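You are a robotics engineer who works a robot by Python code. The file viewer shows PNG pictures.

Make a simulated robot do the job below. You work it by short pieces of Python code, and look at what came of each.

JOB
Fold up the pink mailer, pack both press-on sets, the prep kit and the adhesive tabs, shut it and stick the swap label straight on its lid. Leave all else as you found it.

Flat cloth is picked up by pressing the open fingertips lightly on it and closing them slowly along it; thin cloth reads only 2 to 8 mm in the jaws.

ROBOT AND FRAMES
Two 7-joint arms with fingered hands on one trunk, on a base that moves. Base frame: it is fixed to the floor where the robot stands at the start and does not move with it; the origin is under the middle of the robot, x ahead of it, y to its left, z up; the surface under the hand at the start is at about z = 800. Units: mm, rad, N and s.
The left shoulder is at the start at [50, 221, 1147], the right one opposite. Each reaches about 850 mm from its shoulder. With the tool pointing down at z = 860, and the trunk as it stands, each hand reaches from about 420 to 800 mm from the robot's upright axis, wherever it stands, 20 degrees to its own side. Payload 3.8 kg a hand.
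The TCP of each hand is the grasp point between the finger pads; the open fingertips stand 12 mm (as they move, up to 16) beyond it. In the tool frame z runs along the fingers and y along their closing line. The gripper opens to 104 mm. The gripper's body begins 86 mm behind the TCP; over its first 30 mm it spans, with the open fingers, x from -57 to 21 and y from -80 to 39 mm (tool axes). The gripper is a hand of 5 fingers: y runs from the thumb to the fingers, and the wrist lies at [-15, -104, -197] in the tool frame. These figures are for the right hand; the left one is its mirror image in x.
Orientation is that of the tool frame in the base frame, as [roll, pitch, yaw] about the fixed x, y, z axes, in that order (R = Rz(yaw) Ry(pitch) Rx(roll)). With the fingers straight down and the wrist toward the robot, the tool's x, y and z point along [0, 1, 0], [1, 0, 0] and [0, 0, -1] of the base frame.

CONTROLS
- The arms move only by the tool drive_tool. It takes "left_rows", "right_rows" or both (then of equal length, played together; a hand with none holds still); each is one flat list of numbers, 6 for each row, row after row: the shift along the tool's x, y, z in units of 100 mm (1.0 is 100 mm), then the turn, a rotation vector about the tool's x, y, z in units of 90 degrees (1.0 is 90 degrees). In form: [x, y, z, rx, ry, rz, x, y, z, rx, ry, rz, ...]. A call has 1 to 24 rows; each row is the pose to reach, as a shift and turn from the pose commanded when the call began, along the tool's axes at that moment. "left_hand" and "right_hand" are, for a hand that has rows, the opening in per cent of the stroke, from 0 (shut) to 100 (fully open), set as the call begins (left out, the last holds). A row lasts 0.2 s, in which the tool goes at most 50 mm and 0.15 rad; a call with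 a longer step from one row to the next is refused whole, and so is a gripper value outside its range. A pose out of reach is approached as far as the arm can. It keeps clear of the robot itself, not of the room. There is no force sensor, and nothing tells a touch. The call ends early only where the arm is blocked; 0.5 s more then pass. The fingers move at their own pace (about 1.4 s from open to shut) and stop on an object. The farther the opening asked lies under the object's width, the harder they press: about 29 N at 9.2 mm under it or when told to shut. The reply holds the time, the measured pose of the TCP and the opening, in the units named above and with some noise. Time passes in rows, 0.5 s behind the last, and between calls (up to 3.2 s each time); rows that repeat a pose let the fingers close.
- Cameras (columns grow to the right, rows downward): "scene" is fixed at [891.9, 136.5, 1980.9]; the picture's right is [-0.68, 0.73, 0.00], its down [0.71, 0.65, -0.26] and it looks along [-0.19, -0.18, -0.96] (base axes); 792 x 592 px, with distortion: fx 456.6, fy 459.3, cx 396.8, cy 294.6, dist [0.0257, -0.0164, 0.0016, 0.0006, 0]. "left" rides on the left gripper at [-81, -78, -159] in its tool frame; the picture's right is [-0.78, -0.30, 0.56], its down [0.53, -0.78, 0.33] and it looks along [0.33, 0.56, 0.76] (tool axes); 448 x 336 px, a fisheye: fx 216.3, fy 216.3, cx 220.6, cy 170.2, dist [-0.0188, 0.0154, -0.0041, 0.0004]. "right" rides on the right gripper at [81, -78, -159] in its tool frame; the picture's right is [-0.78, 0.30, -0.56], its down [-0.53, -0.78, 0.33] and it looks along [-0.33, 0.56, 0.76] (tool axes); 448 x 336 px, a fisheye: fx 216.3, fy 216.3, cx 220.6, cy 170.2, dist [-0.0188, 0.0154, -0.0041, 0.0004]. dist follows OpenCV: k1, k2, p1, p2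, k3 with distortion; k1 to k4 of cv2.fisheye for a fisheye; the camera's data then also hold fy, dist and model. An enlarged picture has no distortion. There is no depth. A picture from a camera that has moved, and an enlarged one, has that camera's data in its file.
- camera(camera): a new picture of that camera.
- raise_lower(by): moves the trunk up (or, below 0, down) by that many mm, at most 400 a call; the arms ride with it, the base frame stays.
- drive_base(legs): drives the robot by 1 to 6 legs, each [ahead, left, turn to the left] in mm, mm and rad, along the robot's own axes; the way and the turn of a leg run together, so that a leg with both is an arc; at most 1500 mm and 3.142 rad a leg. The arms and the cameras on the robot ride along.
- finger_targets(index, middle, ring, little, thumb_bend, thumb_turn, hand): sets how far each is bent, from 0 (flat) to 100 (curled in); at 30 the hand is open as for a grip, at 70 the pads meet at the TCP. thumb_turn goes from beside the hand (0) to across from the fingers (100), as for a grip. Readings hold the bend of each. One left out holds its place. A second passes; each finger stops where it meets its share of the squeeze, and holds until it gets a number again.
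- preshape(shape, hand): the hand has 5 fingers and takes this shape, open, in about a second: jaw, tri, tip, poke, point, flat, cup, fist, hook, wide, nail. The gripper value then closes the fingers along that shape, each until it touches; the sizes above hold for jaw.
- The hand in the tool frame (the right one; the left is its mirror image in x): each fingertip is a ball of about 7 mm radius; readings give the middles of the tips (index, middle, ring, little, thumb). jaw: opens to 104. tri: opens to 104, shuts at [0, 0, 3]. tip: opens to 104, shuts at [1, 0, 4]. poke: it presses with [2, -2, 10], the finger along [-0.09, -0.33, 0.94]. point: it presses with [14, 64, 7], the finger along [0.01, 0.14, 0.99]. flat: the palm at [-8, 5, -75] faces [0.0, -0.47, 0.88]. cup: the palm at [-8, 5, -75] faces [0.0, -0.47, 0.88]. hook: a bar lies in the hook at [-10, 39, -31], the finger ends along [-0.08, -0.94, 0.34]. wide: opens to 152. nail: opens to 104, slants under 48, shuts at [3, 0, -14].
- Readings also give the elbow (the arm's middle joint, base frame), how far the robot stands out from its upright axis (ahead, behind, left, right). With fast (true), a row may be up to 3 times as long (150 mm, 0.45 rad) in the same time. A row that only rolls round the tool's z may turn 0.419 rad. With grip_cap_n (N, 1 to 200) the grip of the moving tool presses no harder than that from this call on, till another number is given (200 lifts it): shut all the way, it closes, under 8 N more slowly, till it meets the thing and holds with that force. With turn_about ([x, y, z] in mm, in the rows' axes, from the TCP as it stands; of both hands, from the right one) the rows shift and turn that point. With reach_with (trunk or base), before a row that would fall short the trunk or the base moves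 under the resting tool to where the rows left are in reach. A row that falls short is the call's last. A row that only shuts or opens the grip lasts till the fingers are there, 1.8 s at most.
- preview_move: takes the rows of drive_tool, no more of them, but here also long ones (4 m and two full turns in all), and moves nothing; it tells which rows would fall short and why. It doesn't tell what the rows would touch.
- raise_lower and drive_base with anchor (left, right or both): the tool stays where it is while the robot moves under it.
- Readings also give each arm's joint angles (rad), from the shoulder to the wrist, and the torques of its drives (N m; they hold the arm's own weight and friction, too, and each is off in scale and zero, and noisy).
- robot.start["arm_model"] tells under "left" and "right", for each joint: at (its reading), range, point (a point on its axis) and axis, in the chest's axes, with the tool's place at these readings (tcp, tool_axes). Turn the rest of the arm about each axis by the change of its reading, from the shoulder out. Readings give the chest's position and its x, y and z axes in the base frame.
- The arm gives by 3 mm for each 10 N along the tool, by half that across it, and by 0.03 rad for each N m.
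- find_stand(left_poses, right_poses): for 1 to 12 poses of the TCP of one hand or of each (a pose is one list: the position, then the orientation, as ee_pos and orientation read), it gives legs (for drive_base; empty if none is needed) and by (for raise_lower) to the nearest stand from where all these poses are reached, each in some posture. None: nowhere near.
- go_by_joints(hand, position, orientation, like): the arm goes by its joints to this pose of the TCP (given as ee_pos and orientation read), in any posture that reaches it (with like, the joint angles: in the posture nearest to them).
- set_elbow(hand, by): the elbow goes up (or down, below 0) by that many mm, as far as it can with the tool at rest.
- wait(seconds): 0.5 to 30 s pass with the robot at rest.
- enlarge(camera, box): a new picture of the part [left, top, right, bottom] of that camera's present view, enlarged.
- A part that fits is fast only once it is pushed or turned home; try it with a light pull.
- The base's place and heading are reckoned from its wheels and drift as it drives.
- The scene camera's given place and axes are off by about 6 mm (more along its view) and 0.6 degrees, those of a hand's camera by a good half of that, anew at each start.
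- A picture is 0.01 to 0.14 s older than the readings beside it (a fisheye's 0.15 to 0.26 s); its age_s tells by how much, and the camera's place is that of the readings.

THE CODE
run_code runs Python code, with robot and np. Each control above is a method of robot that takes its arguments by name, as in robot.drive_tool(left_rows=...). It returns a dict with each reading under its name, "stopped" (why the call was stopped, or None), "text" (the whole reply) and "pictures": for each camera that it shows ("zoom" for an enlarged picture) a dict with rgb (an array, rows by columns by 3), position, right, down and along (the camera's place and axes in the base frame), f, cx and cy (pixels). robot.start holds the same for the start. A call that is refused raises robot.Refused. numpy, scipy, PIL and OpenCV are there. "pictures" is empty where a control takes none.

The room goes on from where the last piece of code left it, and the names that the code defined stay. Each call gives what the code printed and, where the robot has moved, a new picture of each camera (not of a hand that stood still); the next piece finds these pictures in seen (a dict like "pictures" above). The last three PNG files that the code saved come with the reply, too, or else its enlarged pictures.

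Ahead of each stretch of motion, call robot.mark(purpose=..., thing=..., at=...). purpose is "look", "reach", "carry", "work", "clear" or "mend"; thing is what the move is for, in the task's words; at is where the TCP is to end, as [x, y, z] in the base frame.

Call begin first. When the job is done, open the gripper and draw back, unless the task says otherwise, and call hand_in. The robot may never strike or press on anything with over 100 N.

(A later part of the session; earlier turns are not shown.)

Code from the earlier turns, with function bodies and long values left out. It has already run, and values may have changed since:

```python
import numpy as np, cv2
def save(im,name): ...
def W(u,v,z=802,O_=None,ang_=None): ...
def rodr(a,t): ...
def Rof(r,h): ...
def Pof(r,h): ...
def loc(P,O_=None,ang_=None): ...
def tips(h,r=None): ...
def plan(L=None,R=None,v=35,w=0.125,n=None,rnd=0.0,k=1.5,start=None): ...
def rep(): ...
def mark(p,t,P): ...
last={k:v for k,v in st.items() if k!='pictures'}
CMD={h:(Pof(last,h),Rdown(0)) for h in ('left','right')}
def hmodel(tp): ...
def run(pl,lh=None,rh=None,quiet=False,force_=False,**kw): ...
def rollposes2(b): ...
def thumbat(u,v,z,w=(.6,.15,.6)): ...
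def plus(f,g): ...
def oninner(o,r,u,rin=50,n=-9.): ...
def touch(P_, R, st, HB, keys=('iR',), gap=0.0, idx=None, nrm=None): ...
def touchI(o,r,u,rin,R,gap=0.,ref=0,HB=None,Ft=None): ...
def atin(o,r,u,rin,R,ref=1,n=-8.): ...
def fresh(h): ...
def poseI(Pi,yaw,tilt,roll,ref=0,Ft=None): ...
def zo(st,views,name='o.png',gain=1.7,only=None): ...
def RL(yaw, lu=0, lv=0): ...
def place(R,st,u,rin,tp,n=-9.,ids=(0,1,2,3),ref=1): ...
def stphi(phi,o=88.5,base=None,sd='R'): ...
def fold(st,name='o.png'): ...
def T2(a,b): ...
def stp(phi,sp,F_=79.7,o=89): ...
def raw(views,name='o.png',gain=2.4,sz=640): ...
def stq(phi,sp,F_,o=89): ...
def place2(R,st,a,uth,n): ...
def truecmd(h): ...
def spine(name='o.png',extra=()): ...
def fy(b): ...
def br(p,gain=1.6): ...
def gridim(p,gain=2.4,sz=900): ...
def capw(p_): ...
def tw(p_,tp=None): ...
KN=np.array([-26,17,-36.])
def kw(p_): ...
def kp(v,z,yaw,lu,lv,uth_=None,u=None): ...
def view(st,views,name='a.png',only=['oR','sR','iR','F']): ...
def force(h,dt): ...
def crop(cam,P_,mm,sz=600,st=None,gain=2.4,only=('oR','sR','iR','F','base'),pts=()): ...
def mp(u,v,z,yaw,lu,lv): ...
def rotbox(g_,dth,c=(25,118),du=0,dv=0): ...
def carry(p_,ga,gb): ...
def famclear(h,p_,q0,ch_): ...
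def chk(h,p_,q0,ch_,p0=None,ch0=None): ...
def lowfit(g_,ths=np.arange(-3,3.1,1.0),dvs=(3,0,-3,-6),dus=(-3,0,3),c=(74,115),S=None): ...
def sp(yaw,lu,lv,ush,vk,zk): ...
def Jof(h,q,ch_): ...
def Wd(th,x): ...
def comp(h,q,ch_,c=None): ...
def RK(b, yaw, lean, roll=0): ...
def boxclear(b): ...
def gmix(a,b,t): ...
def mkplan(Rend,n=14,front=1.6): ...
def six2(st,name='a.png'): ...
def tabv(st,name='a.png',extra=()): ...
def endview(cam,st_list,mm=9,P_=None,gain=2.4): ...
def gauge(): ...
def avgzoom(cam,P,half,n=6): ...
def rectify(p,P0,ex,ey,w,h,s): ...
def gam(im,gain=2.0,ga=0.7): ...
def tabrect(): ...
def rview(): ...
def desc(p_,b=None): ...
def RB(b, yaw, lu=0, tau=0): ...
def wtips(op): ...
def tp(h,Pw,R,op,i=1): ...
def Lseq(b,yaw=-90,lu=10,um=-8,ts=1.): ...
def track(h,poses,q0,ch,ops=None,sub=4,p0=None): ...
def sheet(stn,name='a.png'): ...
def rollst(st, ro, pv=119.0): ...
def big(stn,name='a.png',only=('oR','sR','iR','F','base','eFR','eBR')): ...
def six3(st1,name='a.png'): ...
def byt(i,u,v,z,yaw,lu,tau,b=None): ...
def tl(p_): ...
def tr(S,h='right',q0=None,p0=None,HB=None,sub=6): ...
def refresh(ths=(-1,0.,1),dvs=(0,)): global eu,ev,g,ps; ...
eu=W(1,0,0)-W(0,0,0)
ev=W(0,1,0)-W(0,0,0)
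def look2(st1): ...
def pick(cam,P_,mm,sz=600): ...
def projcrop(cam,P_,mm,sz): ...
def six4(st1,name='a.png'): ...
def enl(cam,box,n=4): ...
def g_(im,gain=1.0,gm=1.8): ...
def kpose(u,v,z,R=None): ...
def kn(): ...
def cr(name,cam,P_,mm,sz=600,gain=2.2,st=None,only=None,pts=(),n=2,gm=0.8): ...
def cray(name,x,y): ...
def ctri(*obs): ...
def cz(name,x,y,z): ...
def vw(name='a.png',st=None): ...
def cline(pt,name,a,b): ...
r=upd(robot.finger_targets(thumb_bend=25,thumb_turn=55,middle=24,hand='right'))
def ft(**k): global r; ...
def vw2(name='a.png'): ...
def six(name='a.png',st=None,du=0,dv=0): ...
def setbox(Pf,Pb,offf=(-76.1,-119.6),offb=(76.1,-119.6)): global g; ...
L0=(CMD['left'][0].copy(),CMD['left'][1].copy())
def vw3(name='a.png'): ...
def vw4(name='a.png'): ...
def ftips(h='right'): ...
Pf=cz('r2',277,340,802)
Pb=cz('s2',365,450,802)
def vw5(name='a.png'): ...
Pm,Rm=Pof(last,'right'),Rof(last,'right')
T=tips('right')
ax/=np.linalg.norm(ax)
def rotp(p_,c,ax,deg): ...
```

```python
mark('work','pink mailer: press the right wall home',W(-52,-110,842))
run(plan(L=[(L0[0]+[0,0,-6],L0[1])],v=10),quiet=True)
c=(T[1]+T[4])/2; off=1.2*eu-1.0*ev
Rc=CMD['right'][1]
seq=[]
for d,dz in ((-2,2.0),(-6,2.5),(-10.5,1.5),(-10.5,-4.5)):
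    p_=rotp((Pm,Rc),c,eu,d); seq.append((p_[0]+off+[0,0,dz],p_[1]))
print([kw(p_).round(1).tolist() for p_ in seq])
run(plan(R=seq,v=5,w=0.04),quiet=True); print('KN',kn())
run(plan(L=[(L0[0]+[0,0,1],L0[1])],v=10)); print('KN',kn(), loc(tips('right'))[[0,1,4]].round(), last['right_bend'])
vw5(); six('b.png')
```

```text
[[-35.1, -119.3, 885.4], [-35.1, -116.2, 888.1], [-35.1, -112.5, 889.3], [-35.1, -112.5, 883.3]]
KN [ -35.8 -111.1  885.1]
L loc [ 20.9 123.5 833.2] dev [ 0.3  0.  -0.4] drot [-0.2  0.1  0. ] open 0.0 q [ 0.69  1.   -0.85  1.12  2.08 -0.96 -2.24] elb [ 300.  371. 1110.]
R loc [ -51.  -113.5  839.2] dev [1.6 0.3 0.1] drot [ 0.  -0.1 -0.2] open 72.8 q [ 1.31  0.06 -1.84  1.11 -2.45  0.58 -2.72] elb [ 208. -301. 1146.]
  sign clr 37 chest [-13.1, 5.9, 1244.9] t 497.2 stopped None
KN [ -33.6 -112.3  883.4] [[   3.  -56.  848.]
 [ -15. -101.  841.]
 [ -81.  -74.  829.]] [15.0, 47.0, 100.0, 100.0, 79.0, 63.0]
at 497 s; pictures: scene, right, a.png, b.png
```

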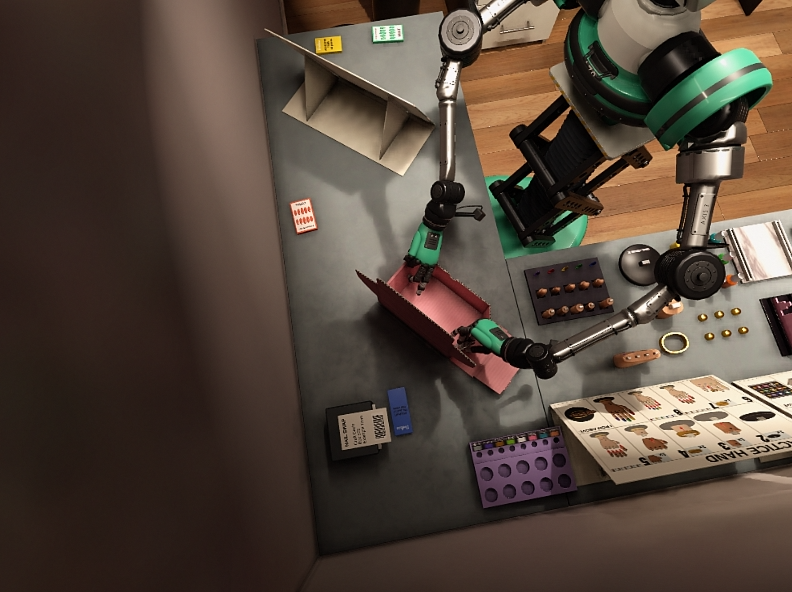

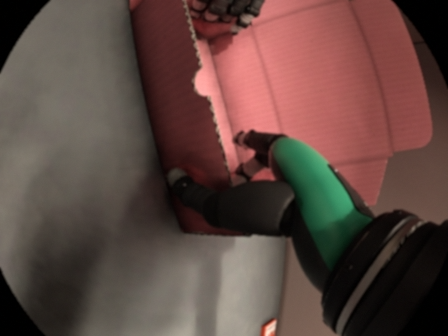

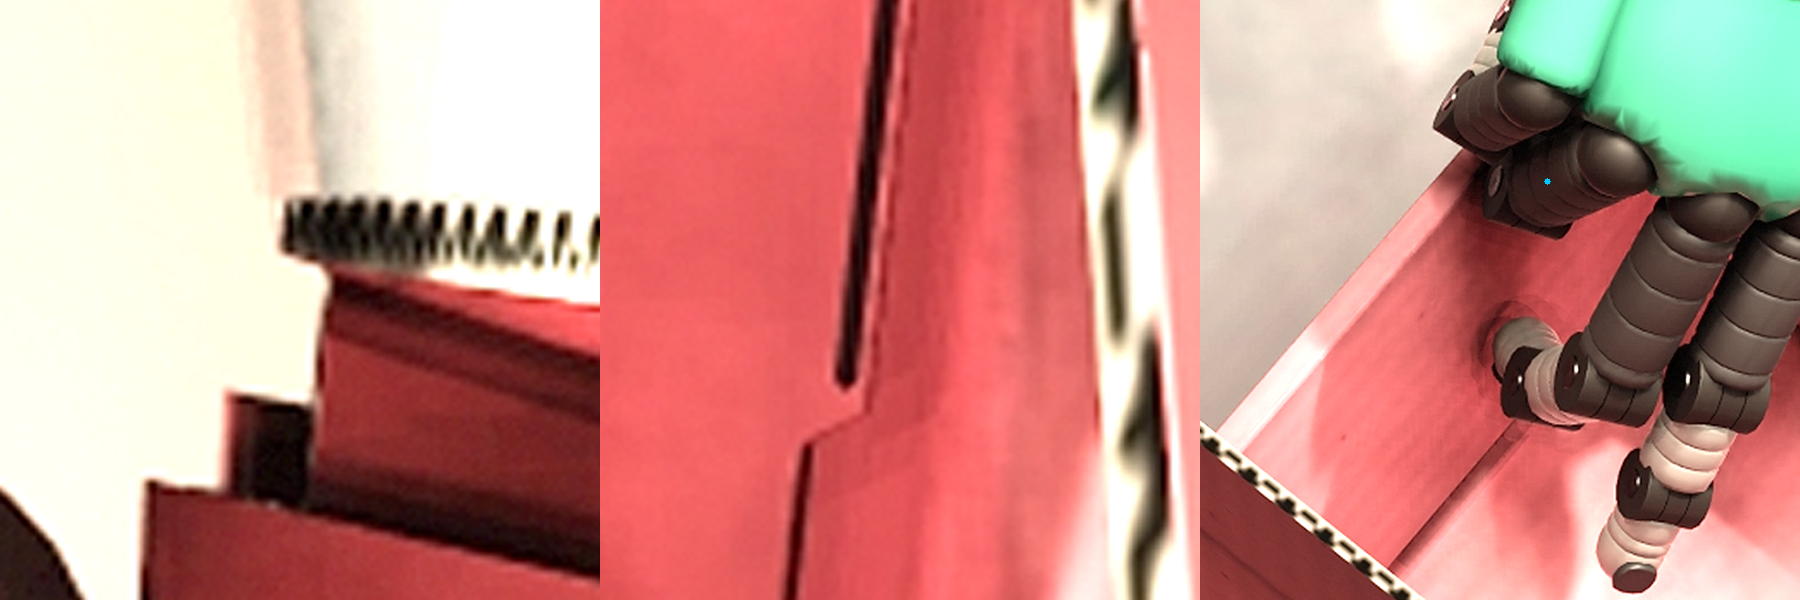

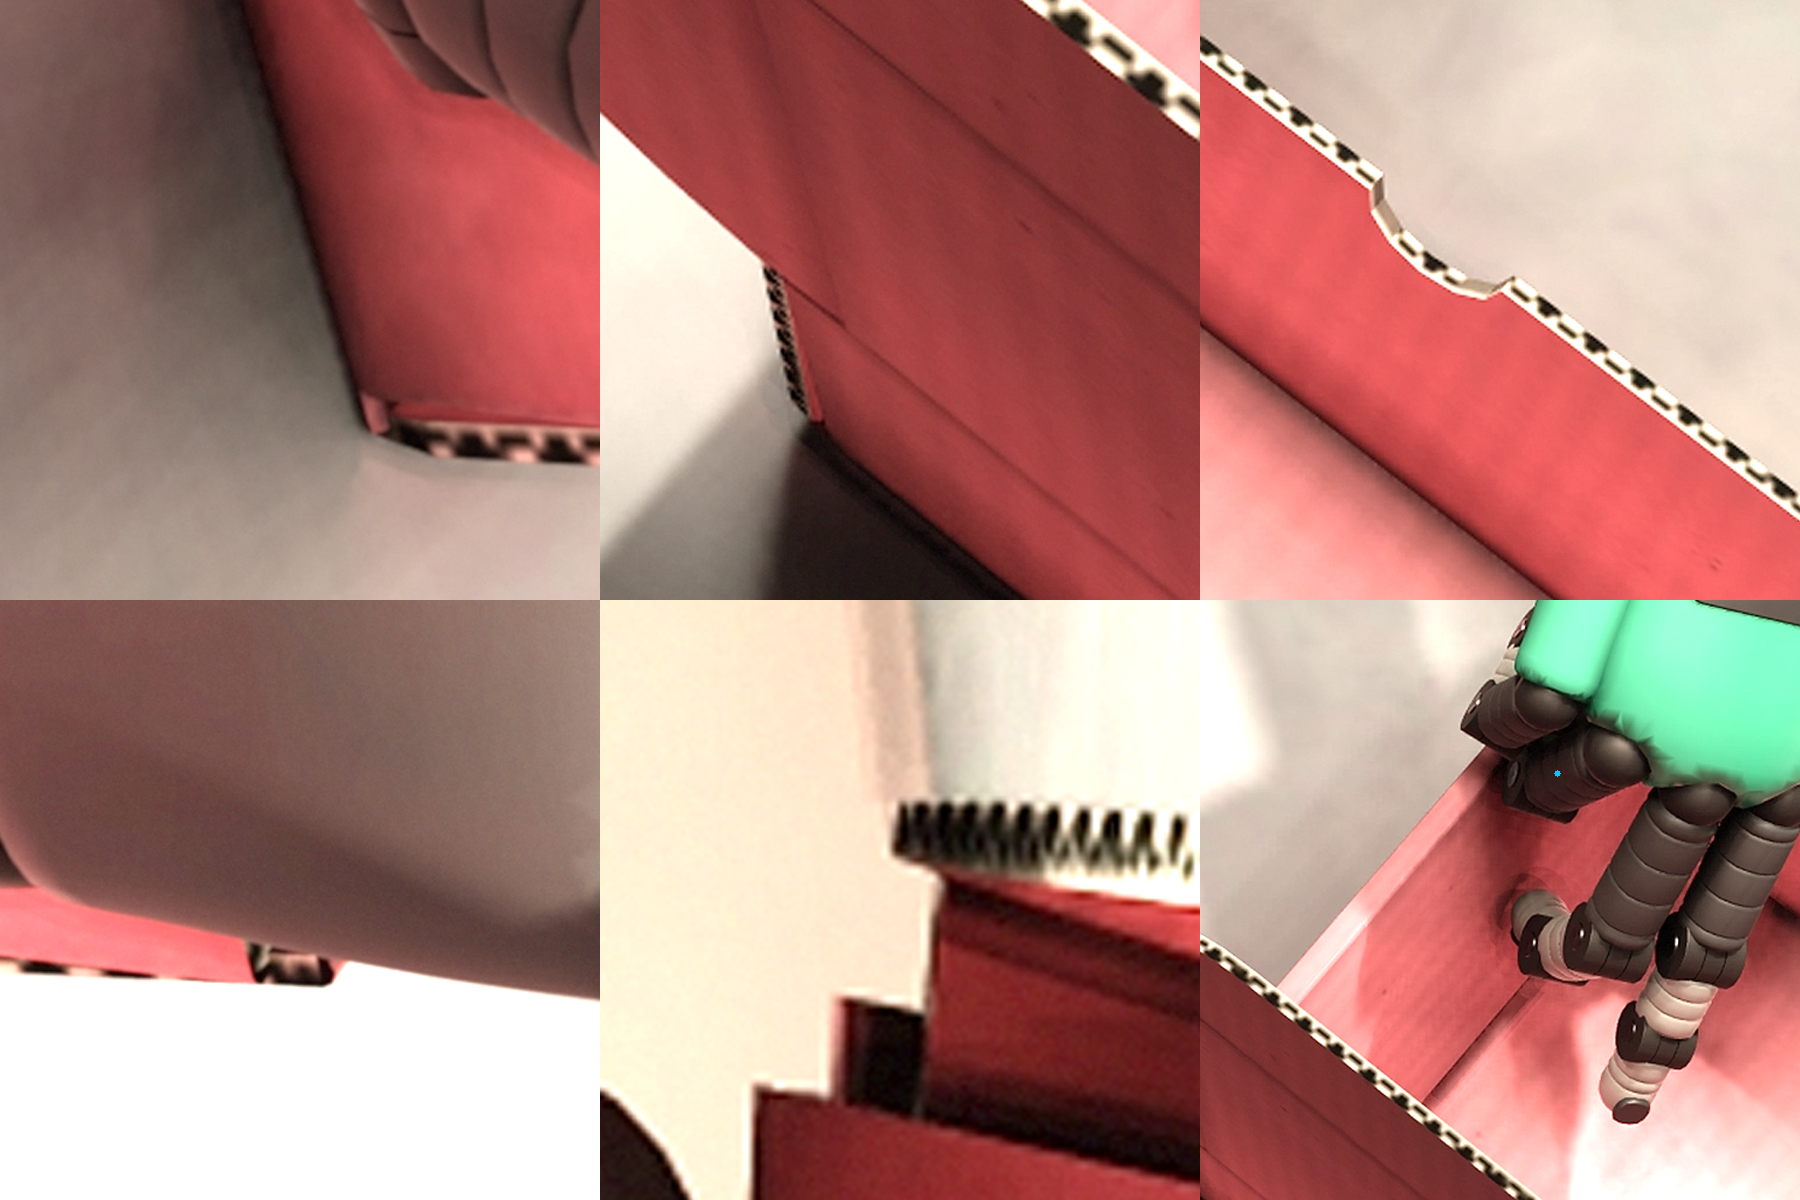

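```python
Pf=cz('r2',378,430,802); Pb=cz('s2',222,420,802); print(loc(Pf).round(1),loc(Pb).round(1))
setbox(Pf,Pb)
print('notch',loc(cz('s3',175,178,875.5)).round(1),loc(cz('s3',308,282,875.5)).round(1))
X,e=ctri(('r3',255,968),('l2',240,398)) if False else ctri(('r3',255,368),('l2',240,398)); print('outer top',loc(X).round(1),e)
print('spine outer edge',loc(cz('s4',82,382,878)).round(1),loc(cz('s4',280,150,878)).round(1))
print('spine inner edge',loc(cz('s4',100,398,881)).round(1),loc(cz('s4',285,180,881)).round(1))
print('KN',kn(),kw(CMD['right']).round(1),loc(tips('right'))[[0,1,4]].round()); rep()
ims=[cr('s5','scene',W(-10,-116,880),40,sz=900,gain=2.0,n=4,pts=[Pof(last,'right')+Rof(last,'right')@KN]+[W(u,v,880.5) for u in (0,20) for v in (-112,-116,-120)]),cr('s6','scene',W(0,100,830),170,sz=900,gain=1.6)]
save(np.hstack(ims),'a.png')
```

```text
[ -69.3 -128.1  802. ] [  82.1 -125.2  802. ]
len 151.5 dth 1.10 centre moved [ 4.1 -7.1]
notch [-81.7 -14.6 875.5] [-81.7   7.8 875.5]
outer top [ -77.6 -119.6  873.9] [3.8, 3.8]
spine outer edge [  38.7 -122.1  878. ] [ -34.1 -123.2  878. ]
spine inner edge [  39.6 -115.9  881. ] [ -28.3 -117.   881. ]
KN [ -39.7 -104.5  883.4] [ -41.2 -104.7  883.3] [[ -2. -49. 848.]
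 [-21. -93. 841.]
 [-87. -65. 829.]]
L loc [ 19.3 130.2 833.2] dev [ 0.3  0.  -0.4] drot [-0.2  0.1  0. ] open 0.0 q [ 0.69  1.   -0.85  1.12  2.08 -0.96 -2.24] elb [ 300.  371. 1110.]
R loc [ -57.2 -105.4  839.2] dev [1.6 0.2 0.1] drot [ 0.  -0.1 -0.2] open 72.8 q [ 1.31  0.06 -1.84  1.11 -2.45  0.58 -2.72] elb [ 208. -301. 1146.]
  sign clr 37 chest [-13.1, 5.9, 1244.9] t 497.2 stopped None
at 497 s; pictures: a.png
```

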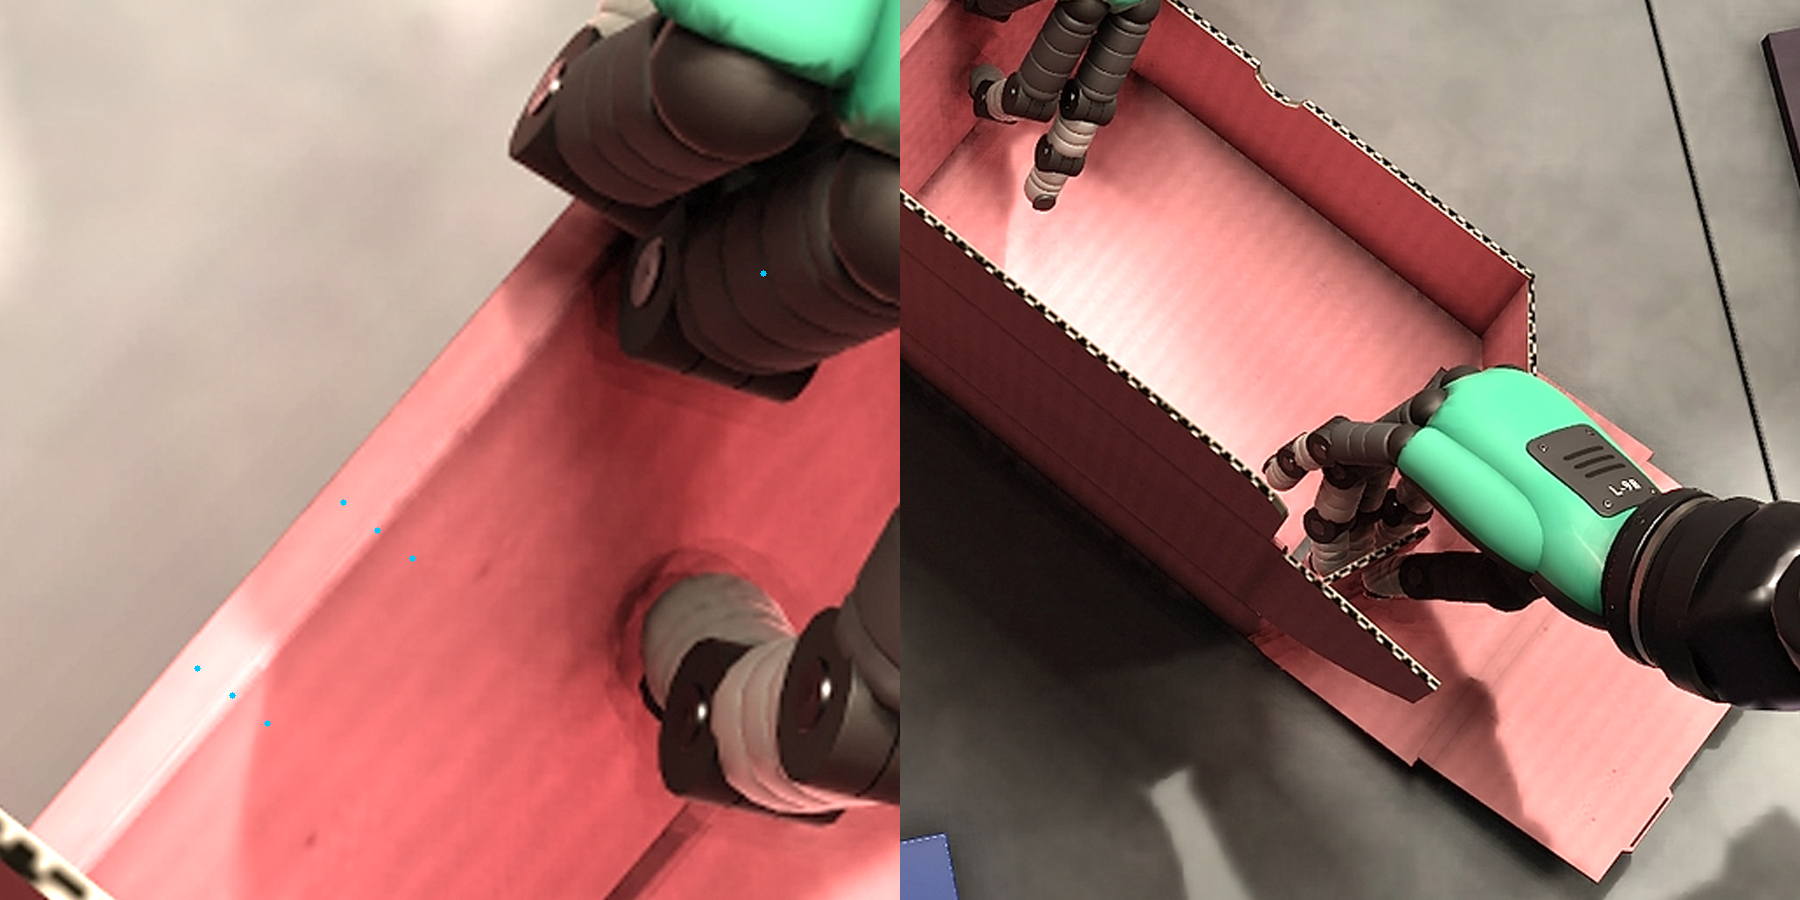

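```python
def dmove(du=0,dv=0,dz=0,h='right',v=6,**k):
    P,R=CMD[h]; p_=(P+du*eu+dv*ev+[0,0,dz],R)
    return run(plan(**{('R' if h=='right' else 'L'):[p_]},v=v),quiet=True,**k)
def dev(h='right'): return (loc(Pof(last,h))-loc(CMD[h][0])).round(1)
dmove(du=-2,dz=-6); print('KN',kn(),'dev',dev())
def vw6(name='a.png'):
    ims=[cr('l2','left',W(-50,-116,878),38,gain=3.0),cr('l3','left',W(-25,-112,805),16,gain=2.8,n=4),cr('s4','scene',W(-15,-108,860),60,gain=2.2,pts=[Pof(last,'right')+Rof(last,'right')@KN])]
    save(np.hstack(ims),name)
vw6()
```

```text
KN [ -42.  -104.   878.2] dev [1.3 0.7 0.9]
at 498 s; pictures: scene, right, a.png
```

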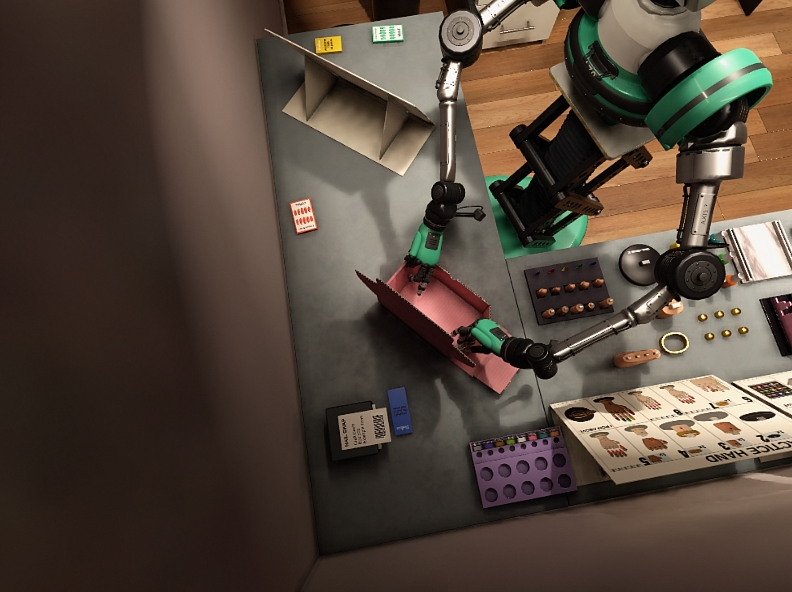

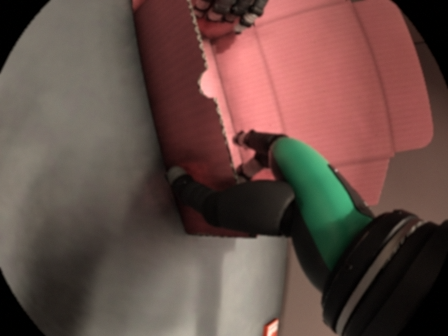

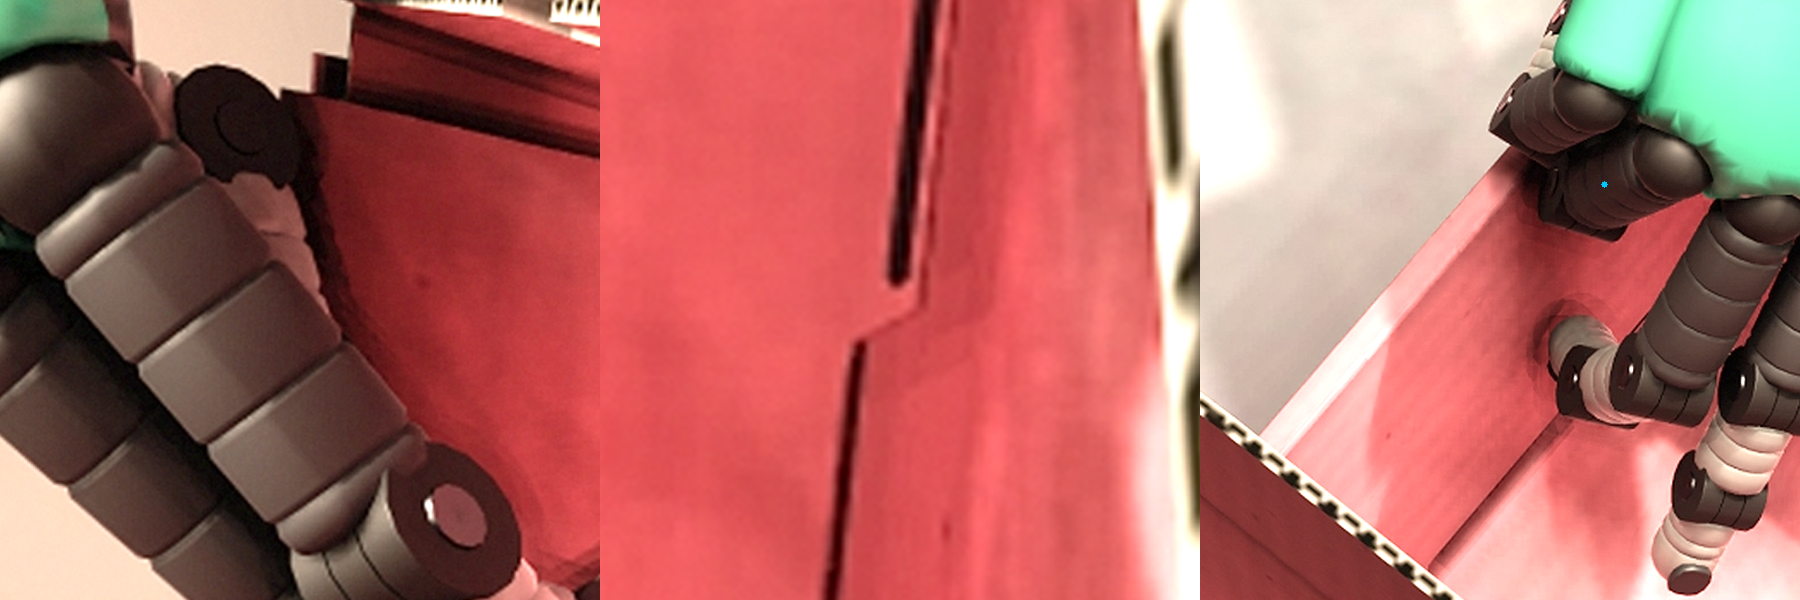

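```python
dmove(du=-2,dz=-6); print('KN',kn(),'dev',dev(),last['right_bend'])
vw6(); six('b.png')
```

```text
KN [ -44.1 -102.1  876.5] dev [1.2 2.5 5.2] [15.0, 52.0, 100.0, 100.0, 79.0, 62.0]
at 499 s; pictures: scene, right, a.png, b.png
```

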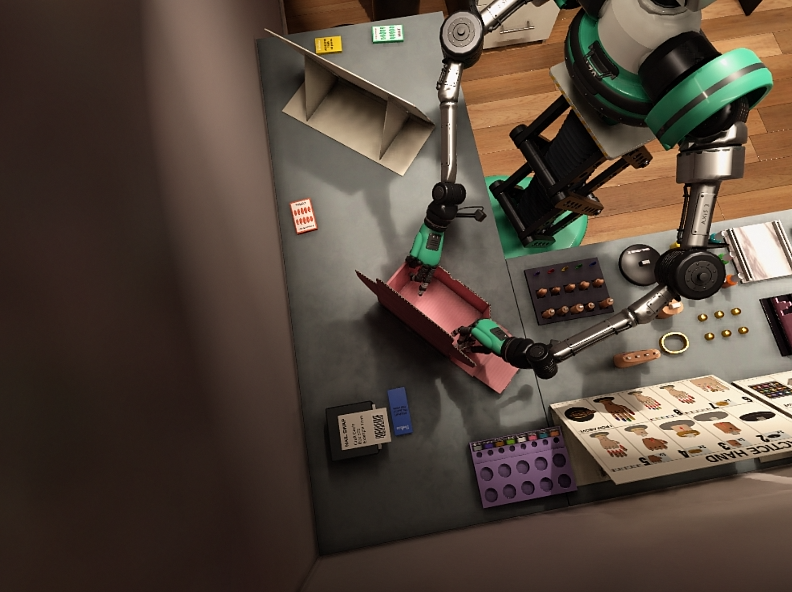

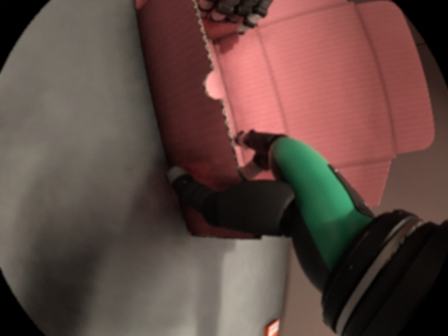

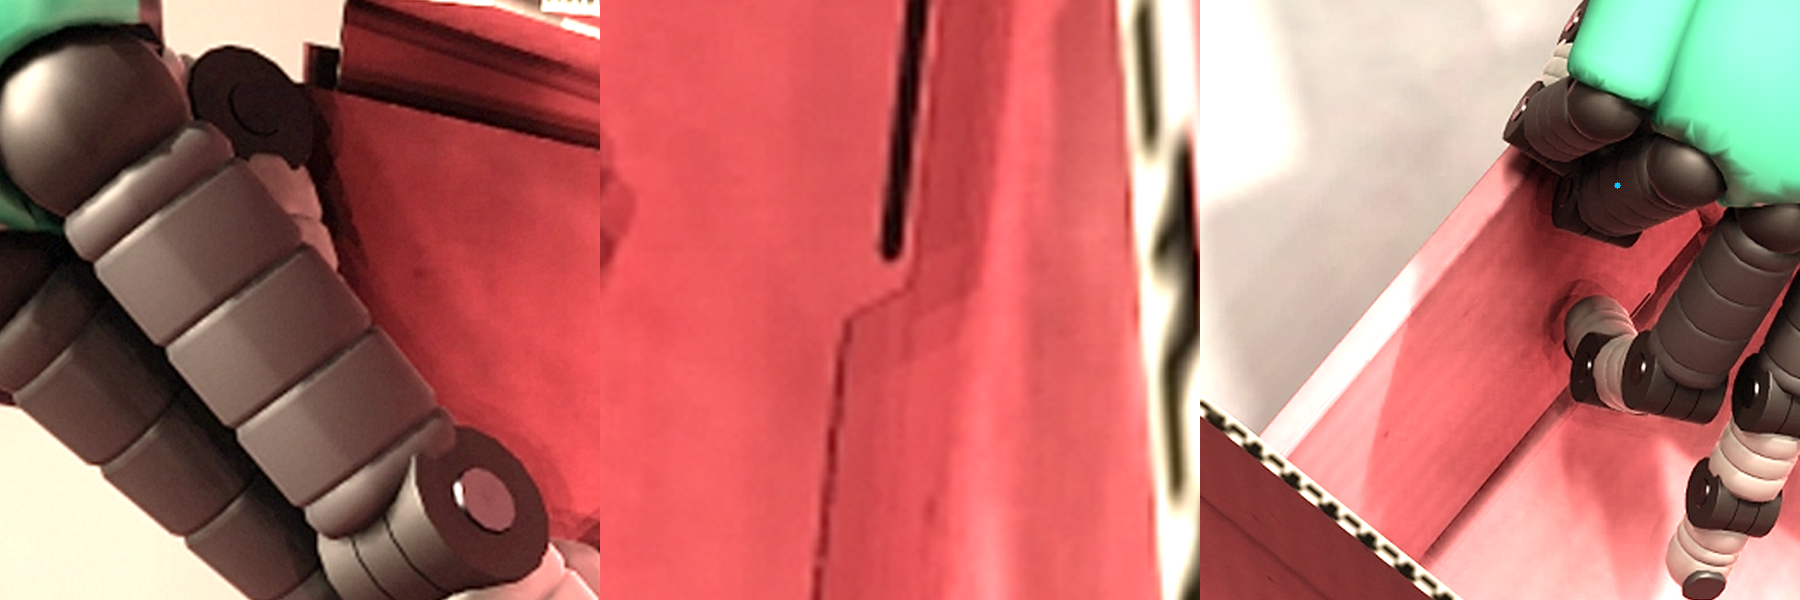

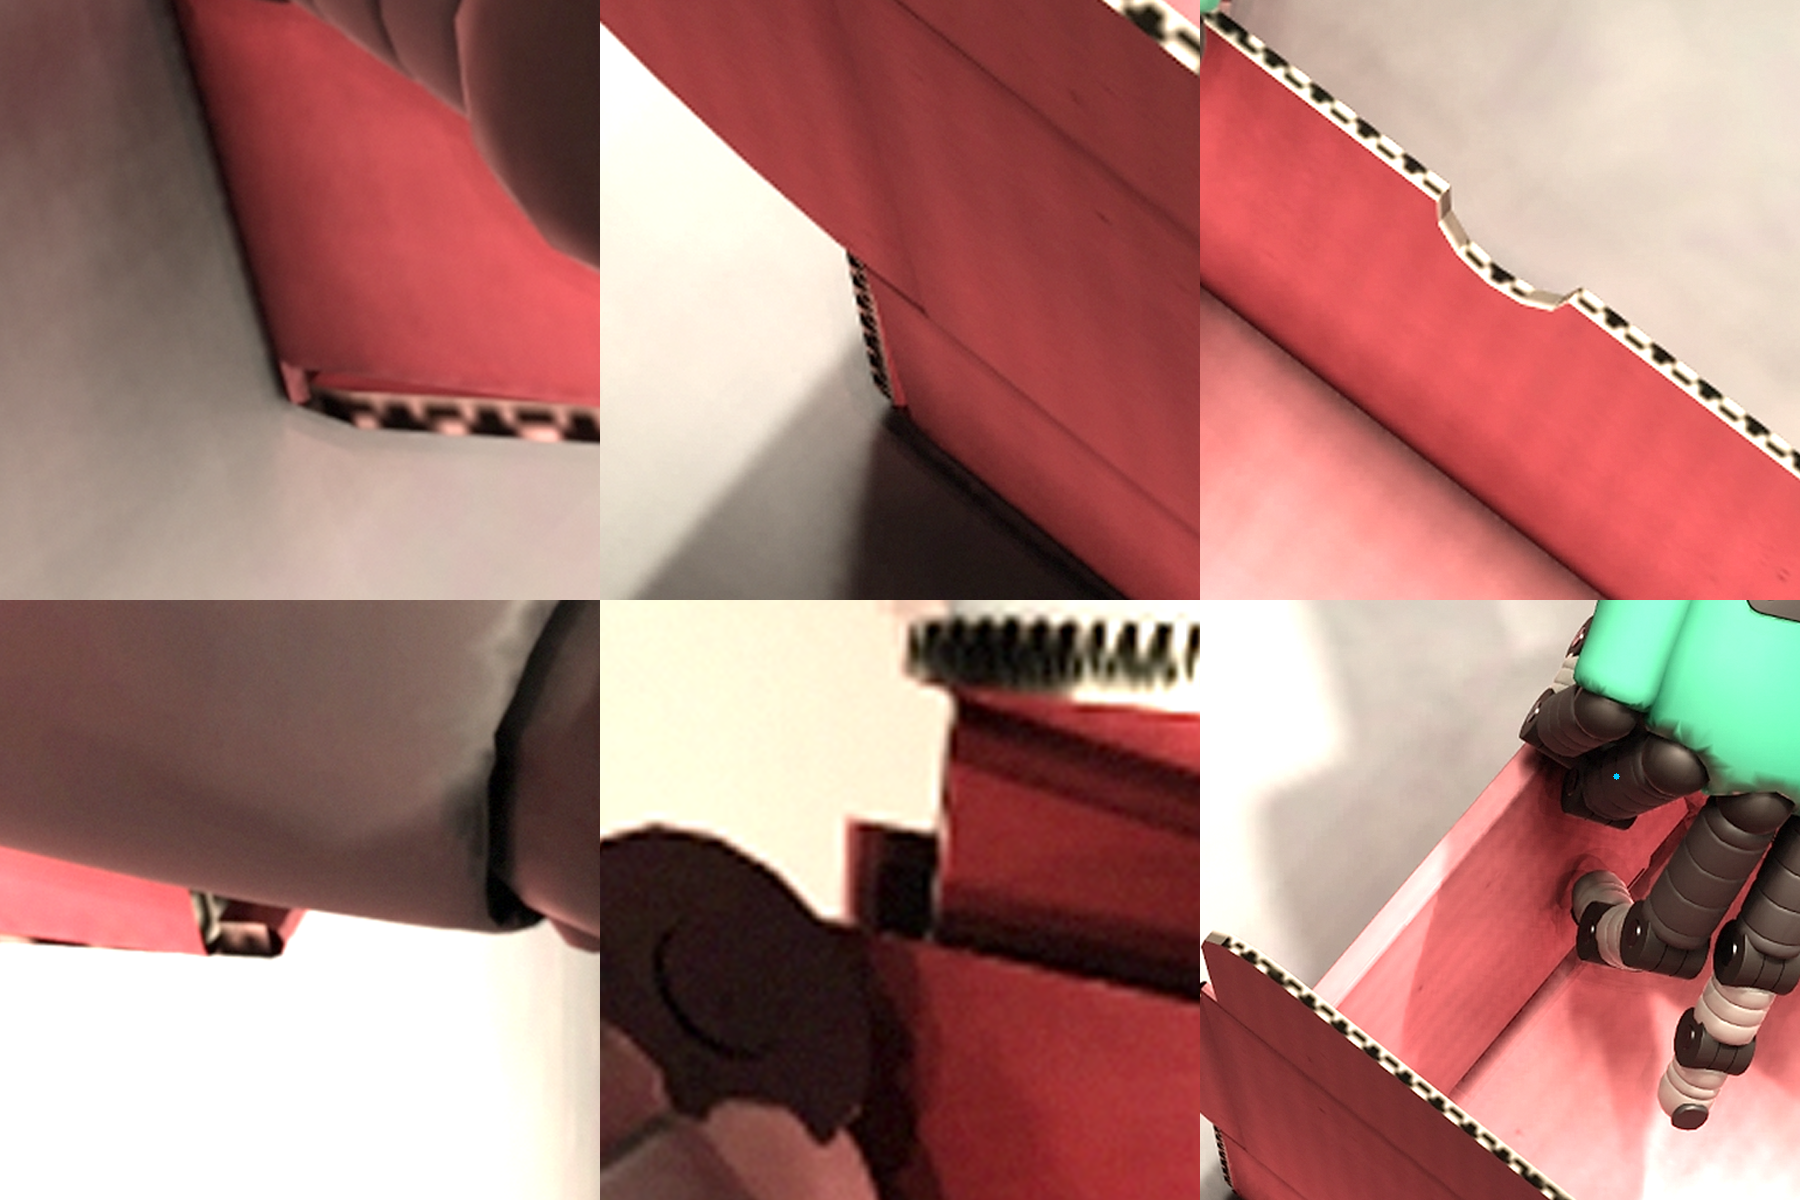

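```python
Pf=cz('r2',297,402,802); Pb=cz('s2',305,408,802); print(loc(Pf).round(1),loc(Pb).round(1))
n1,n2=cz('s3',243,185,875.5),cz('s3',375,292,875.5); print('notch',loc(n1).round(1),loc(n2).round(1))
print('spine inner edge',loc(cz('s4',135,410,880)).round(1),loc(cz('s4',325,175,880)).round(1))
setbox(Pf,Pb)
print('notch',loc(n1).round(1),loc(n2).round(1))
print('spine inner edge',loc(cz('s4',135,410,880)).round(1),loc(cz('s4',325,175,880)).round(1))
print('KN',kn(),loc(tips('right')).round()); print(np.array(last['right_fingertips'])); print(desc((Pof(last,'right'),Rof(last,'right'))))
HB=hmodel(np.array(last['right_fingertips'])); print(type(HB),[np.shape(x) for x in HB] if isinstance(HB,(tuple,list)) else HB.shape)
ims=[cr('r5','right',W(-60,-100,850),70,sz=900,gain=2.0),cr('l5','left',W(-55,-105,860),60,sz=900,gain=2.6)]
save(np.hstack(ims),'a.png')
```

```text
[ -75.9 -122.7  802. ] [  75.7 -119.8  802. ]
notch [-82.8 -15.7 875.5] [-82.4   6.9 875.5]
spine inner edge [  42.3 -115.2  880. ] [ -29.6 -118.1  880. ]
len 151.7 dth 1.12 centre moved [-2.4 -1.7]
notch [-80.7 -12.5 875.5] [-79.7  10.1 875.5]
spine inner edge [  42.5 -114.3  880. ] [ -29.4 -115.9  880. ]
KN [-43.6 -99.6 876.5] [[  -5.  -44.  841.]
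 [ -30.  -92.  834.]
 [ -68. -105.  902.]
 [ -68. -115.  909.]
 [ -89.  -58.  824.]]
[[  9.3  78.9  -8.2]
 [-10.6  29.9   4.2]
 [-27.2  -4.3 -64.4]
 [-37.7 -10.1 -68.4]
 [ 49.8   2.1 -12.2]]
([-61.0, -100.0, 832.0], 'y', [0.81, 0.59, 0.06], 'z', [0.27, -0.29, -0.92])
<class 'numpy.ndarray'> (52, 4)
at 499 s; pictures: a.png
```

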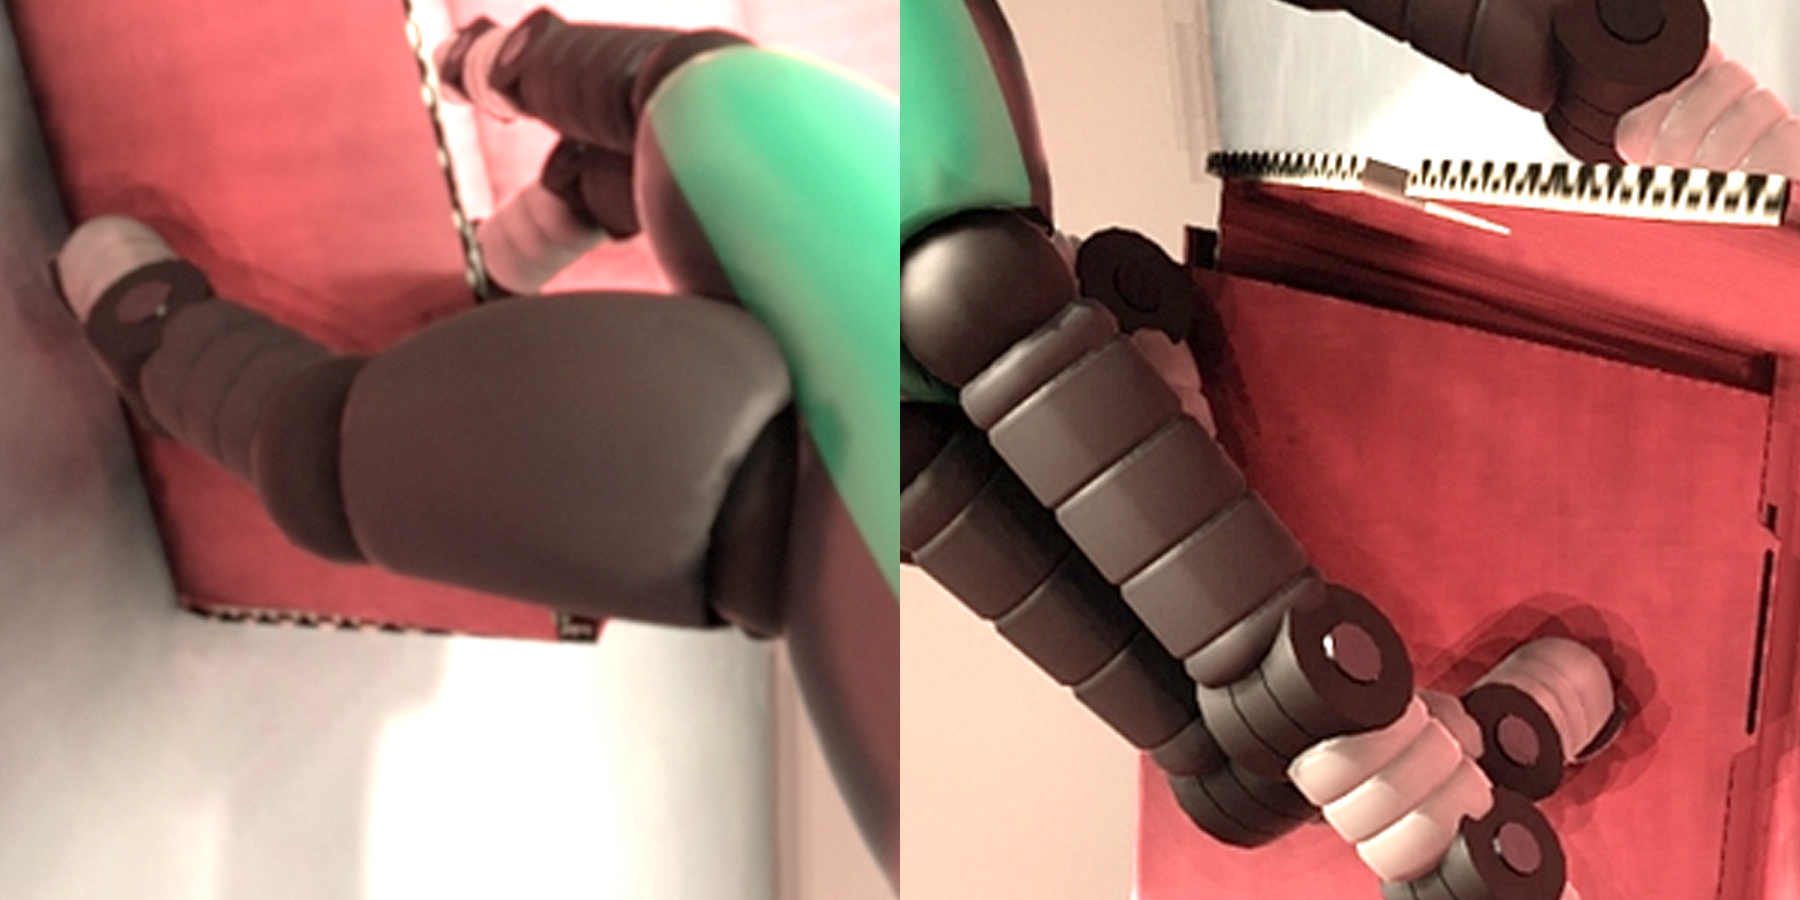

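```python
def vw7(name='a.png'):
    ims=[cr('l2','left',W(-74,-116,876),15,gain=3.5),cr('l3','left',W(-25,-112,805),16,gain=2.8,n=4),cr('s4','scene',W(-25,-100,860),70,gain=2.2)]
    save(np.hstack(ims),name)
vw7('b.png')
ft(thumb_bend=80,thumb_turn=66)
vw7()
```

```text
bend [15.0, 54.0, 100.0, 100.0, 82.0, 77.0] dev [-0.8 -1.5 -0.8] KN [ -45.4 -103.6  870.4] tips [[-7.0, -48.0, 834.0], [-36.0, -97.0, 829.0], [-77.0, -69.0, 823.0]]
at 501 s; pictures: scene, right, b.png, a.png
```

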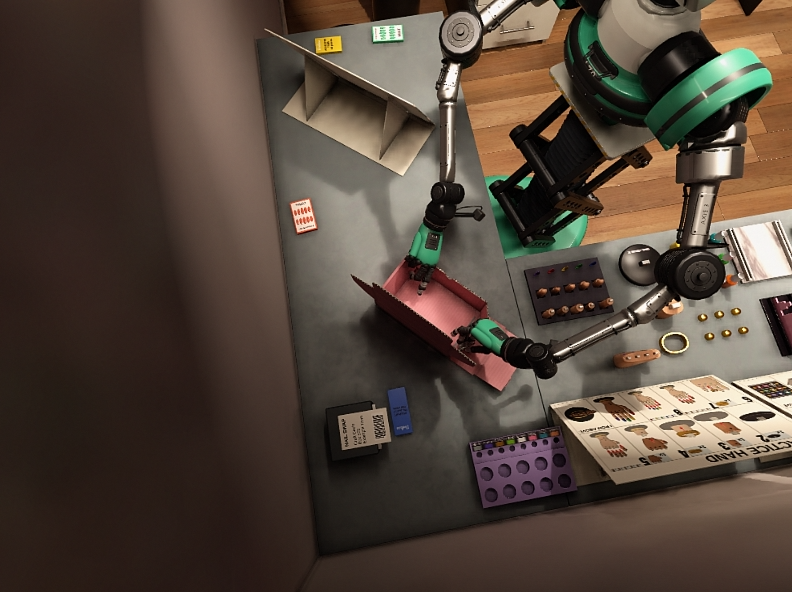

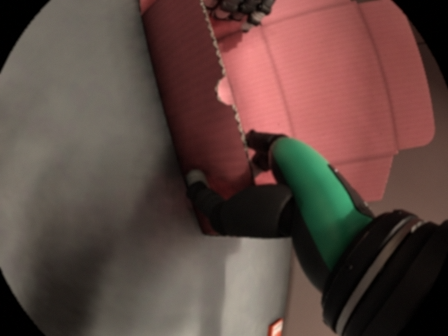

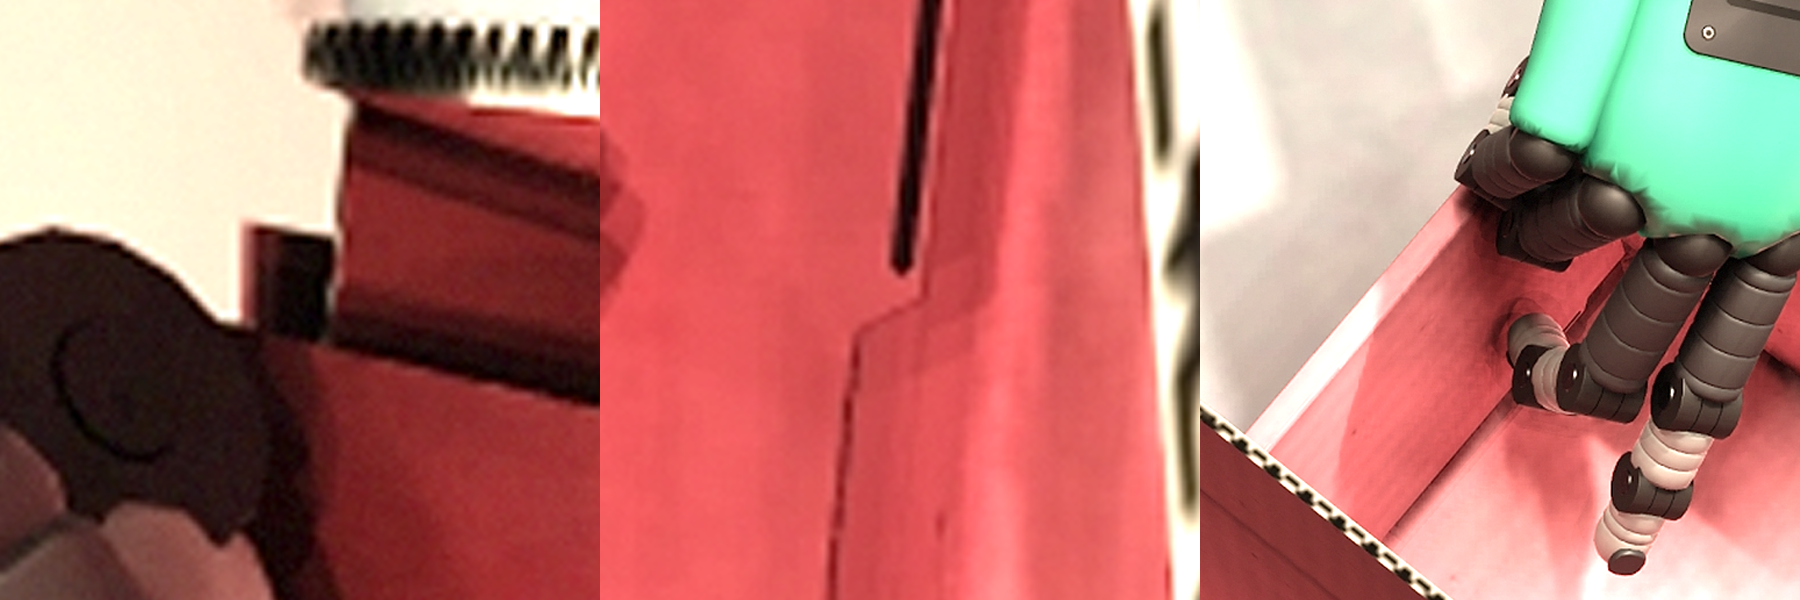

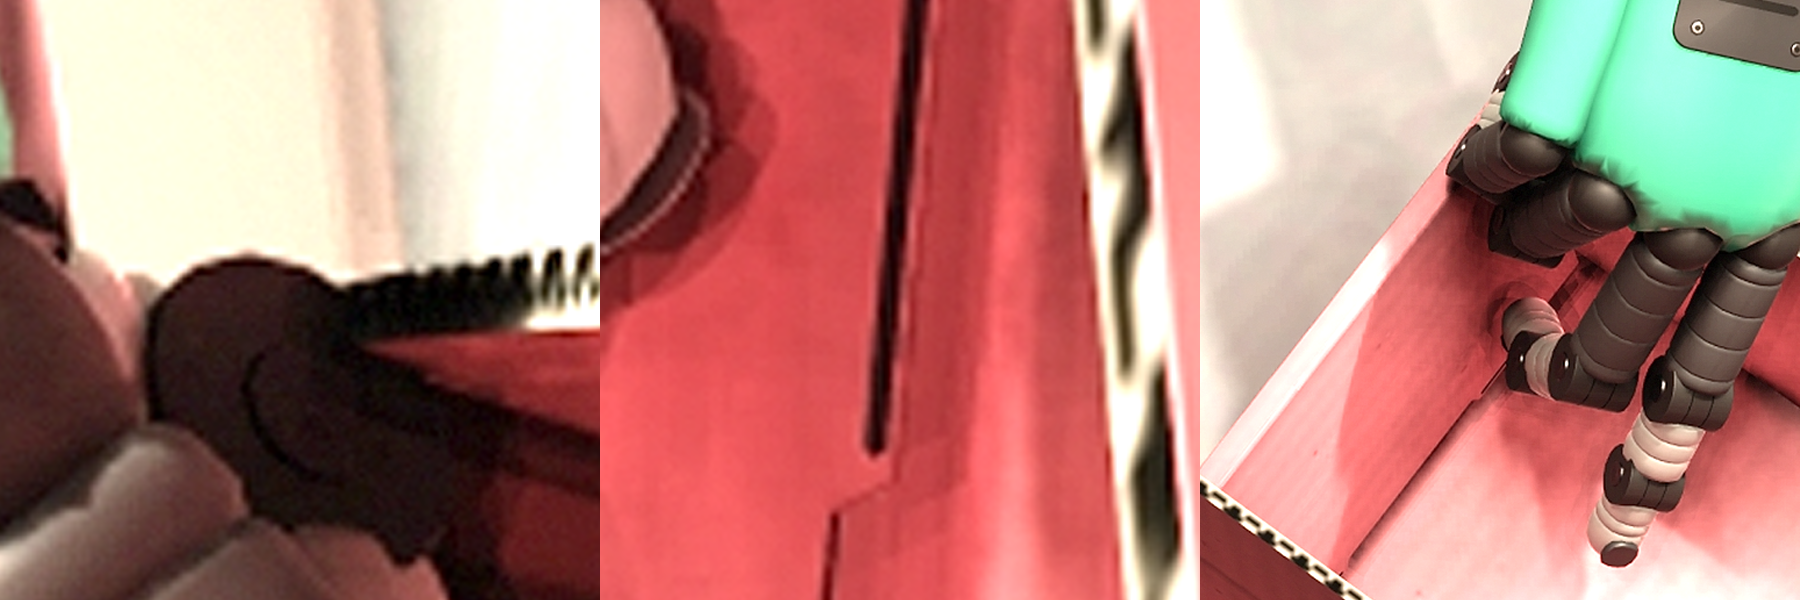

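```python
six('b.png',du=14,dv=-5)
ims=[cr('s5','scene',W(-30,-116,880),45,sz=900,gain=2.4,n=4),cr('l5','left',W(-45,-110,865),55,sz=900,gain=3.0,n=3)]
save(np.hstack(ims),'a.png'); print(np.array(last['right_fingertips']))
```

```text
[[  9.3  78.9  -8.2]
 [ -9.8  26.7   3.2]
 [-27.2  -5.3 -62.4]
 [-37.1 -10.3 -67.3]
 [ 35.3   9.8 -10.8]]
at 501 s; pictures: b.png, a.png
```

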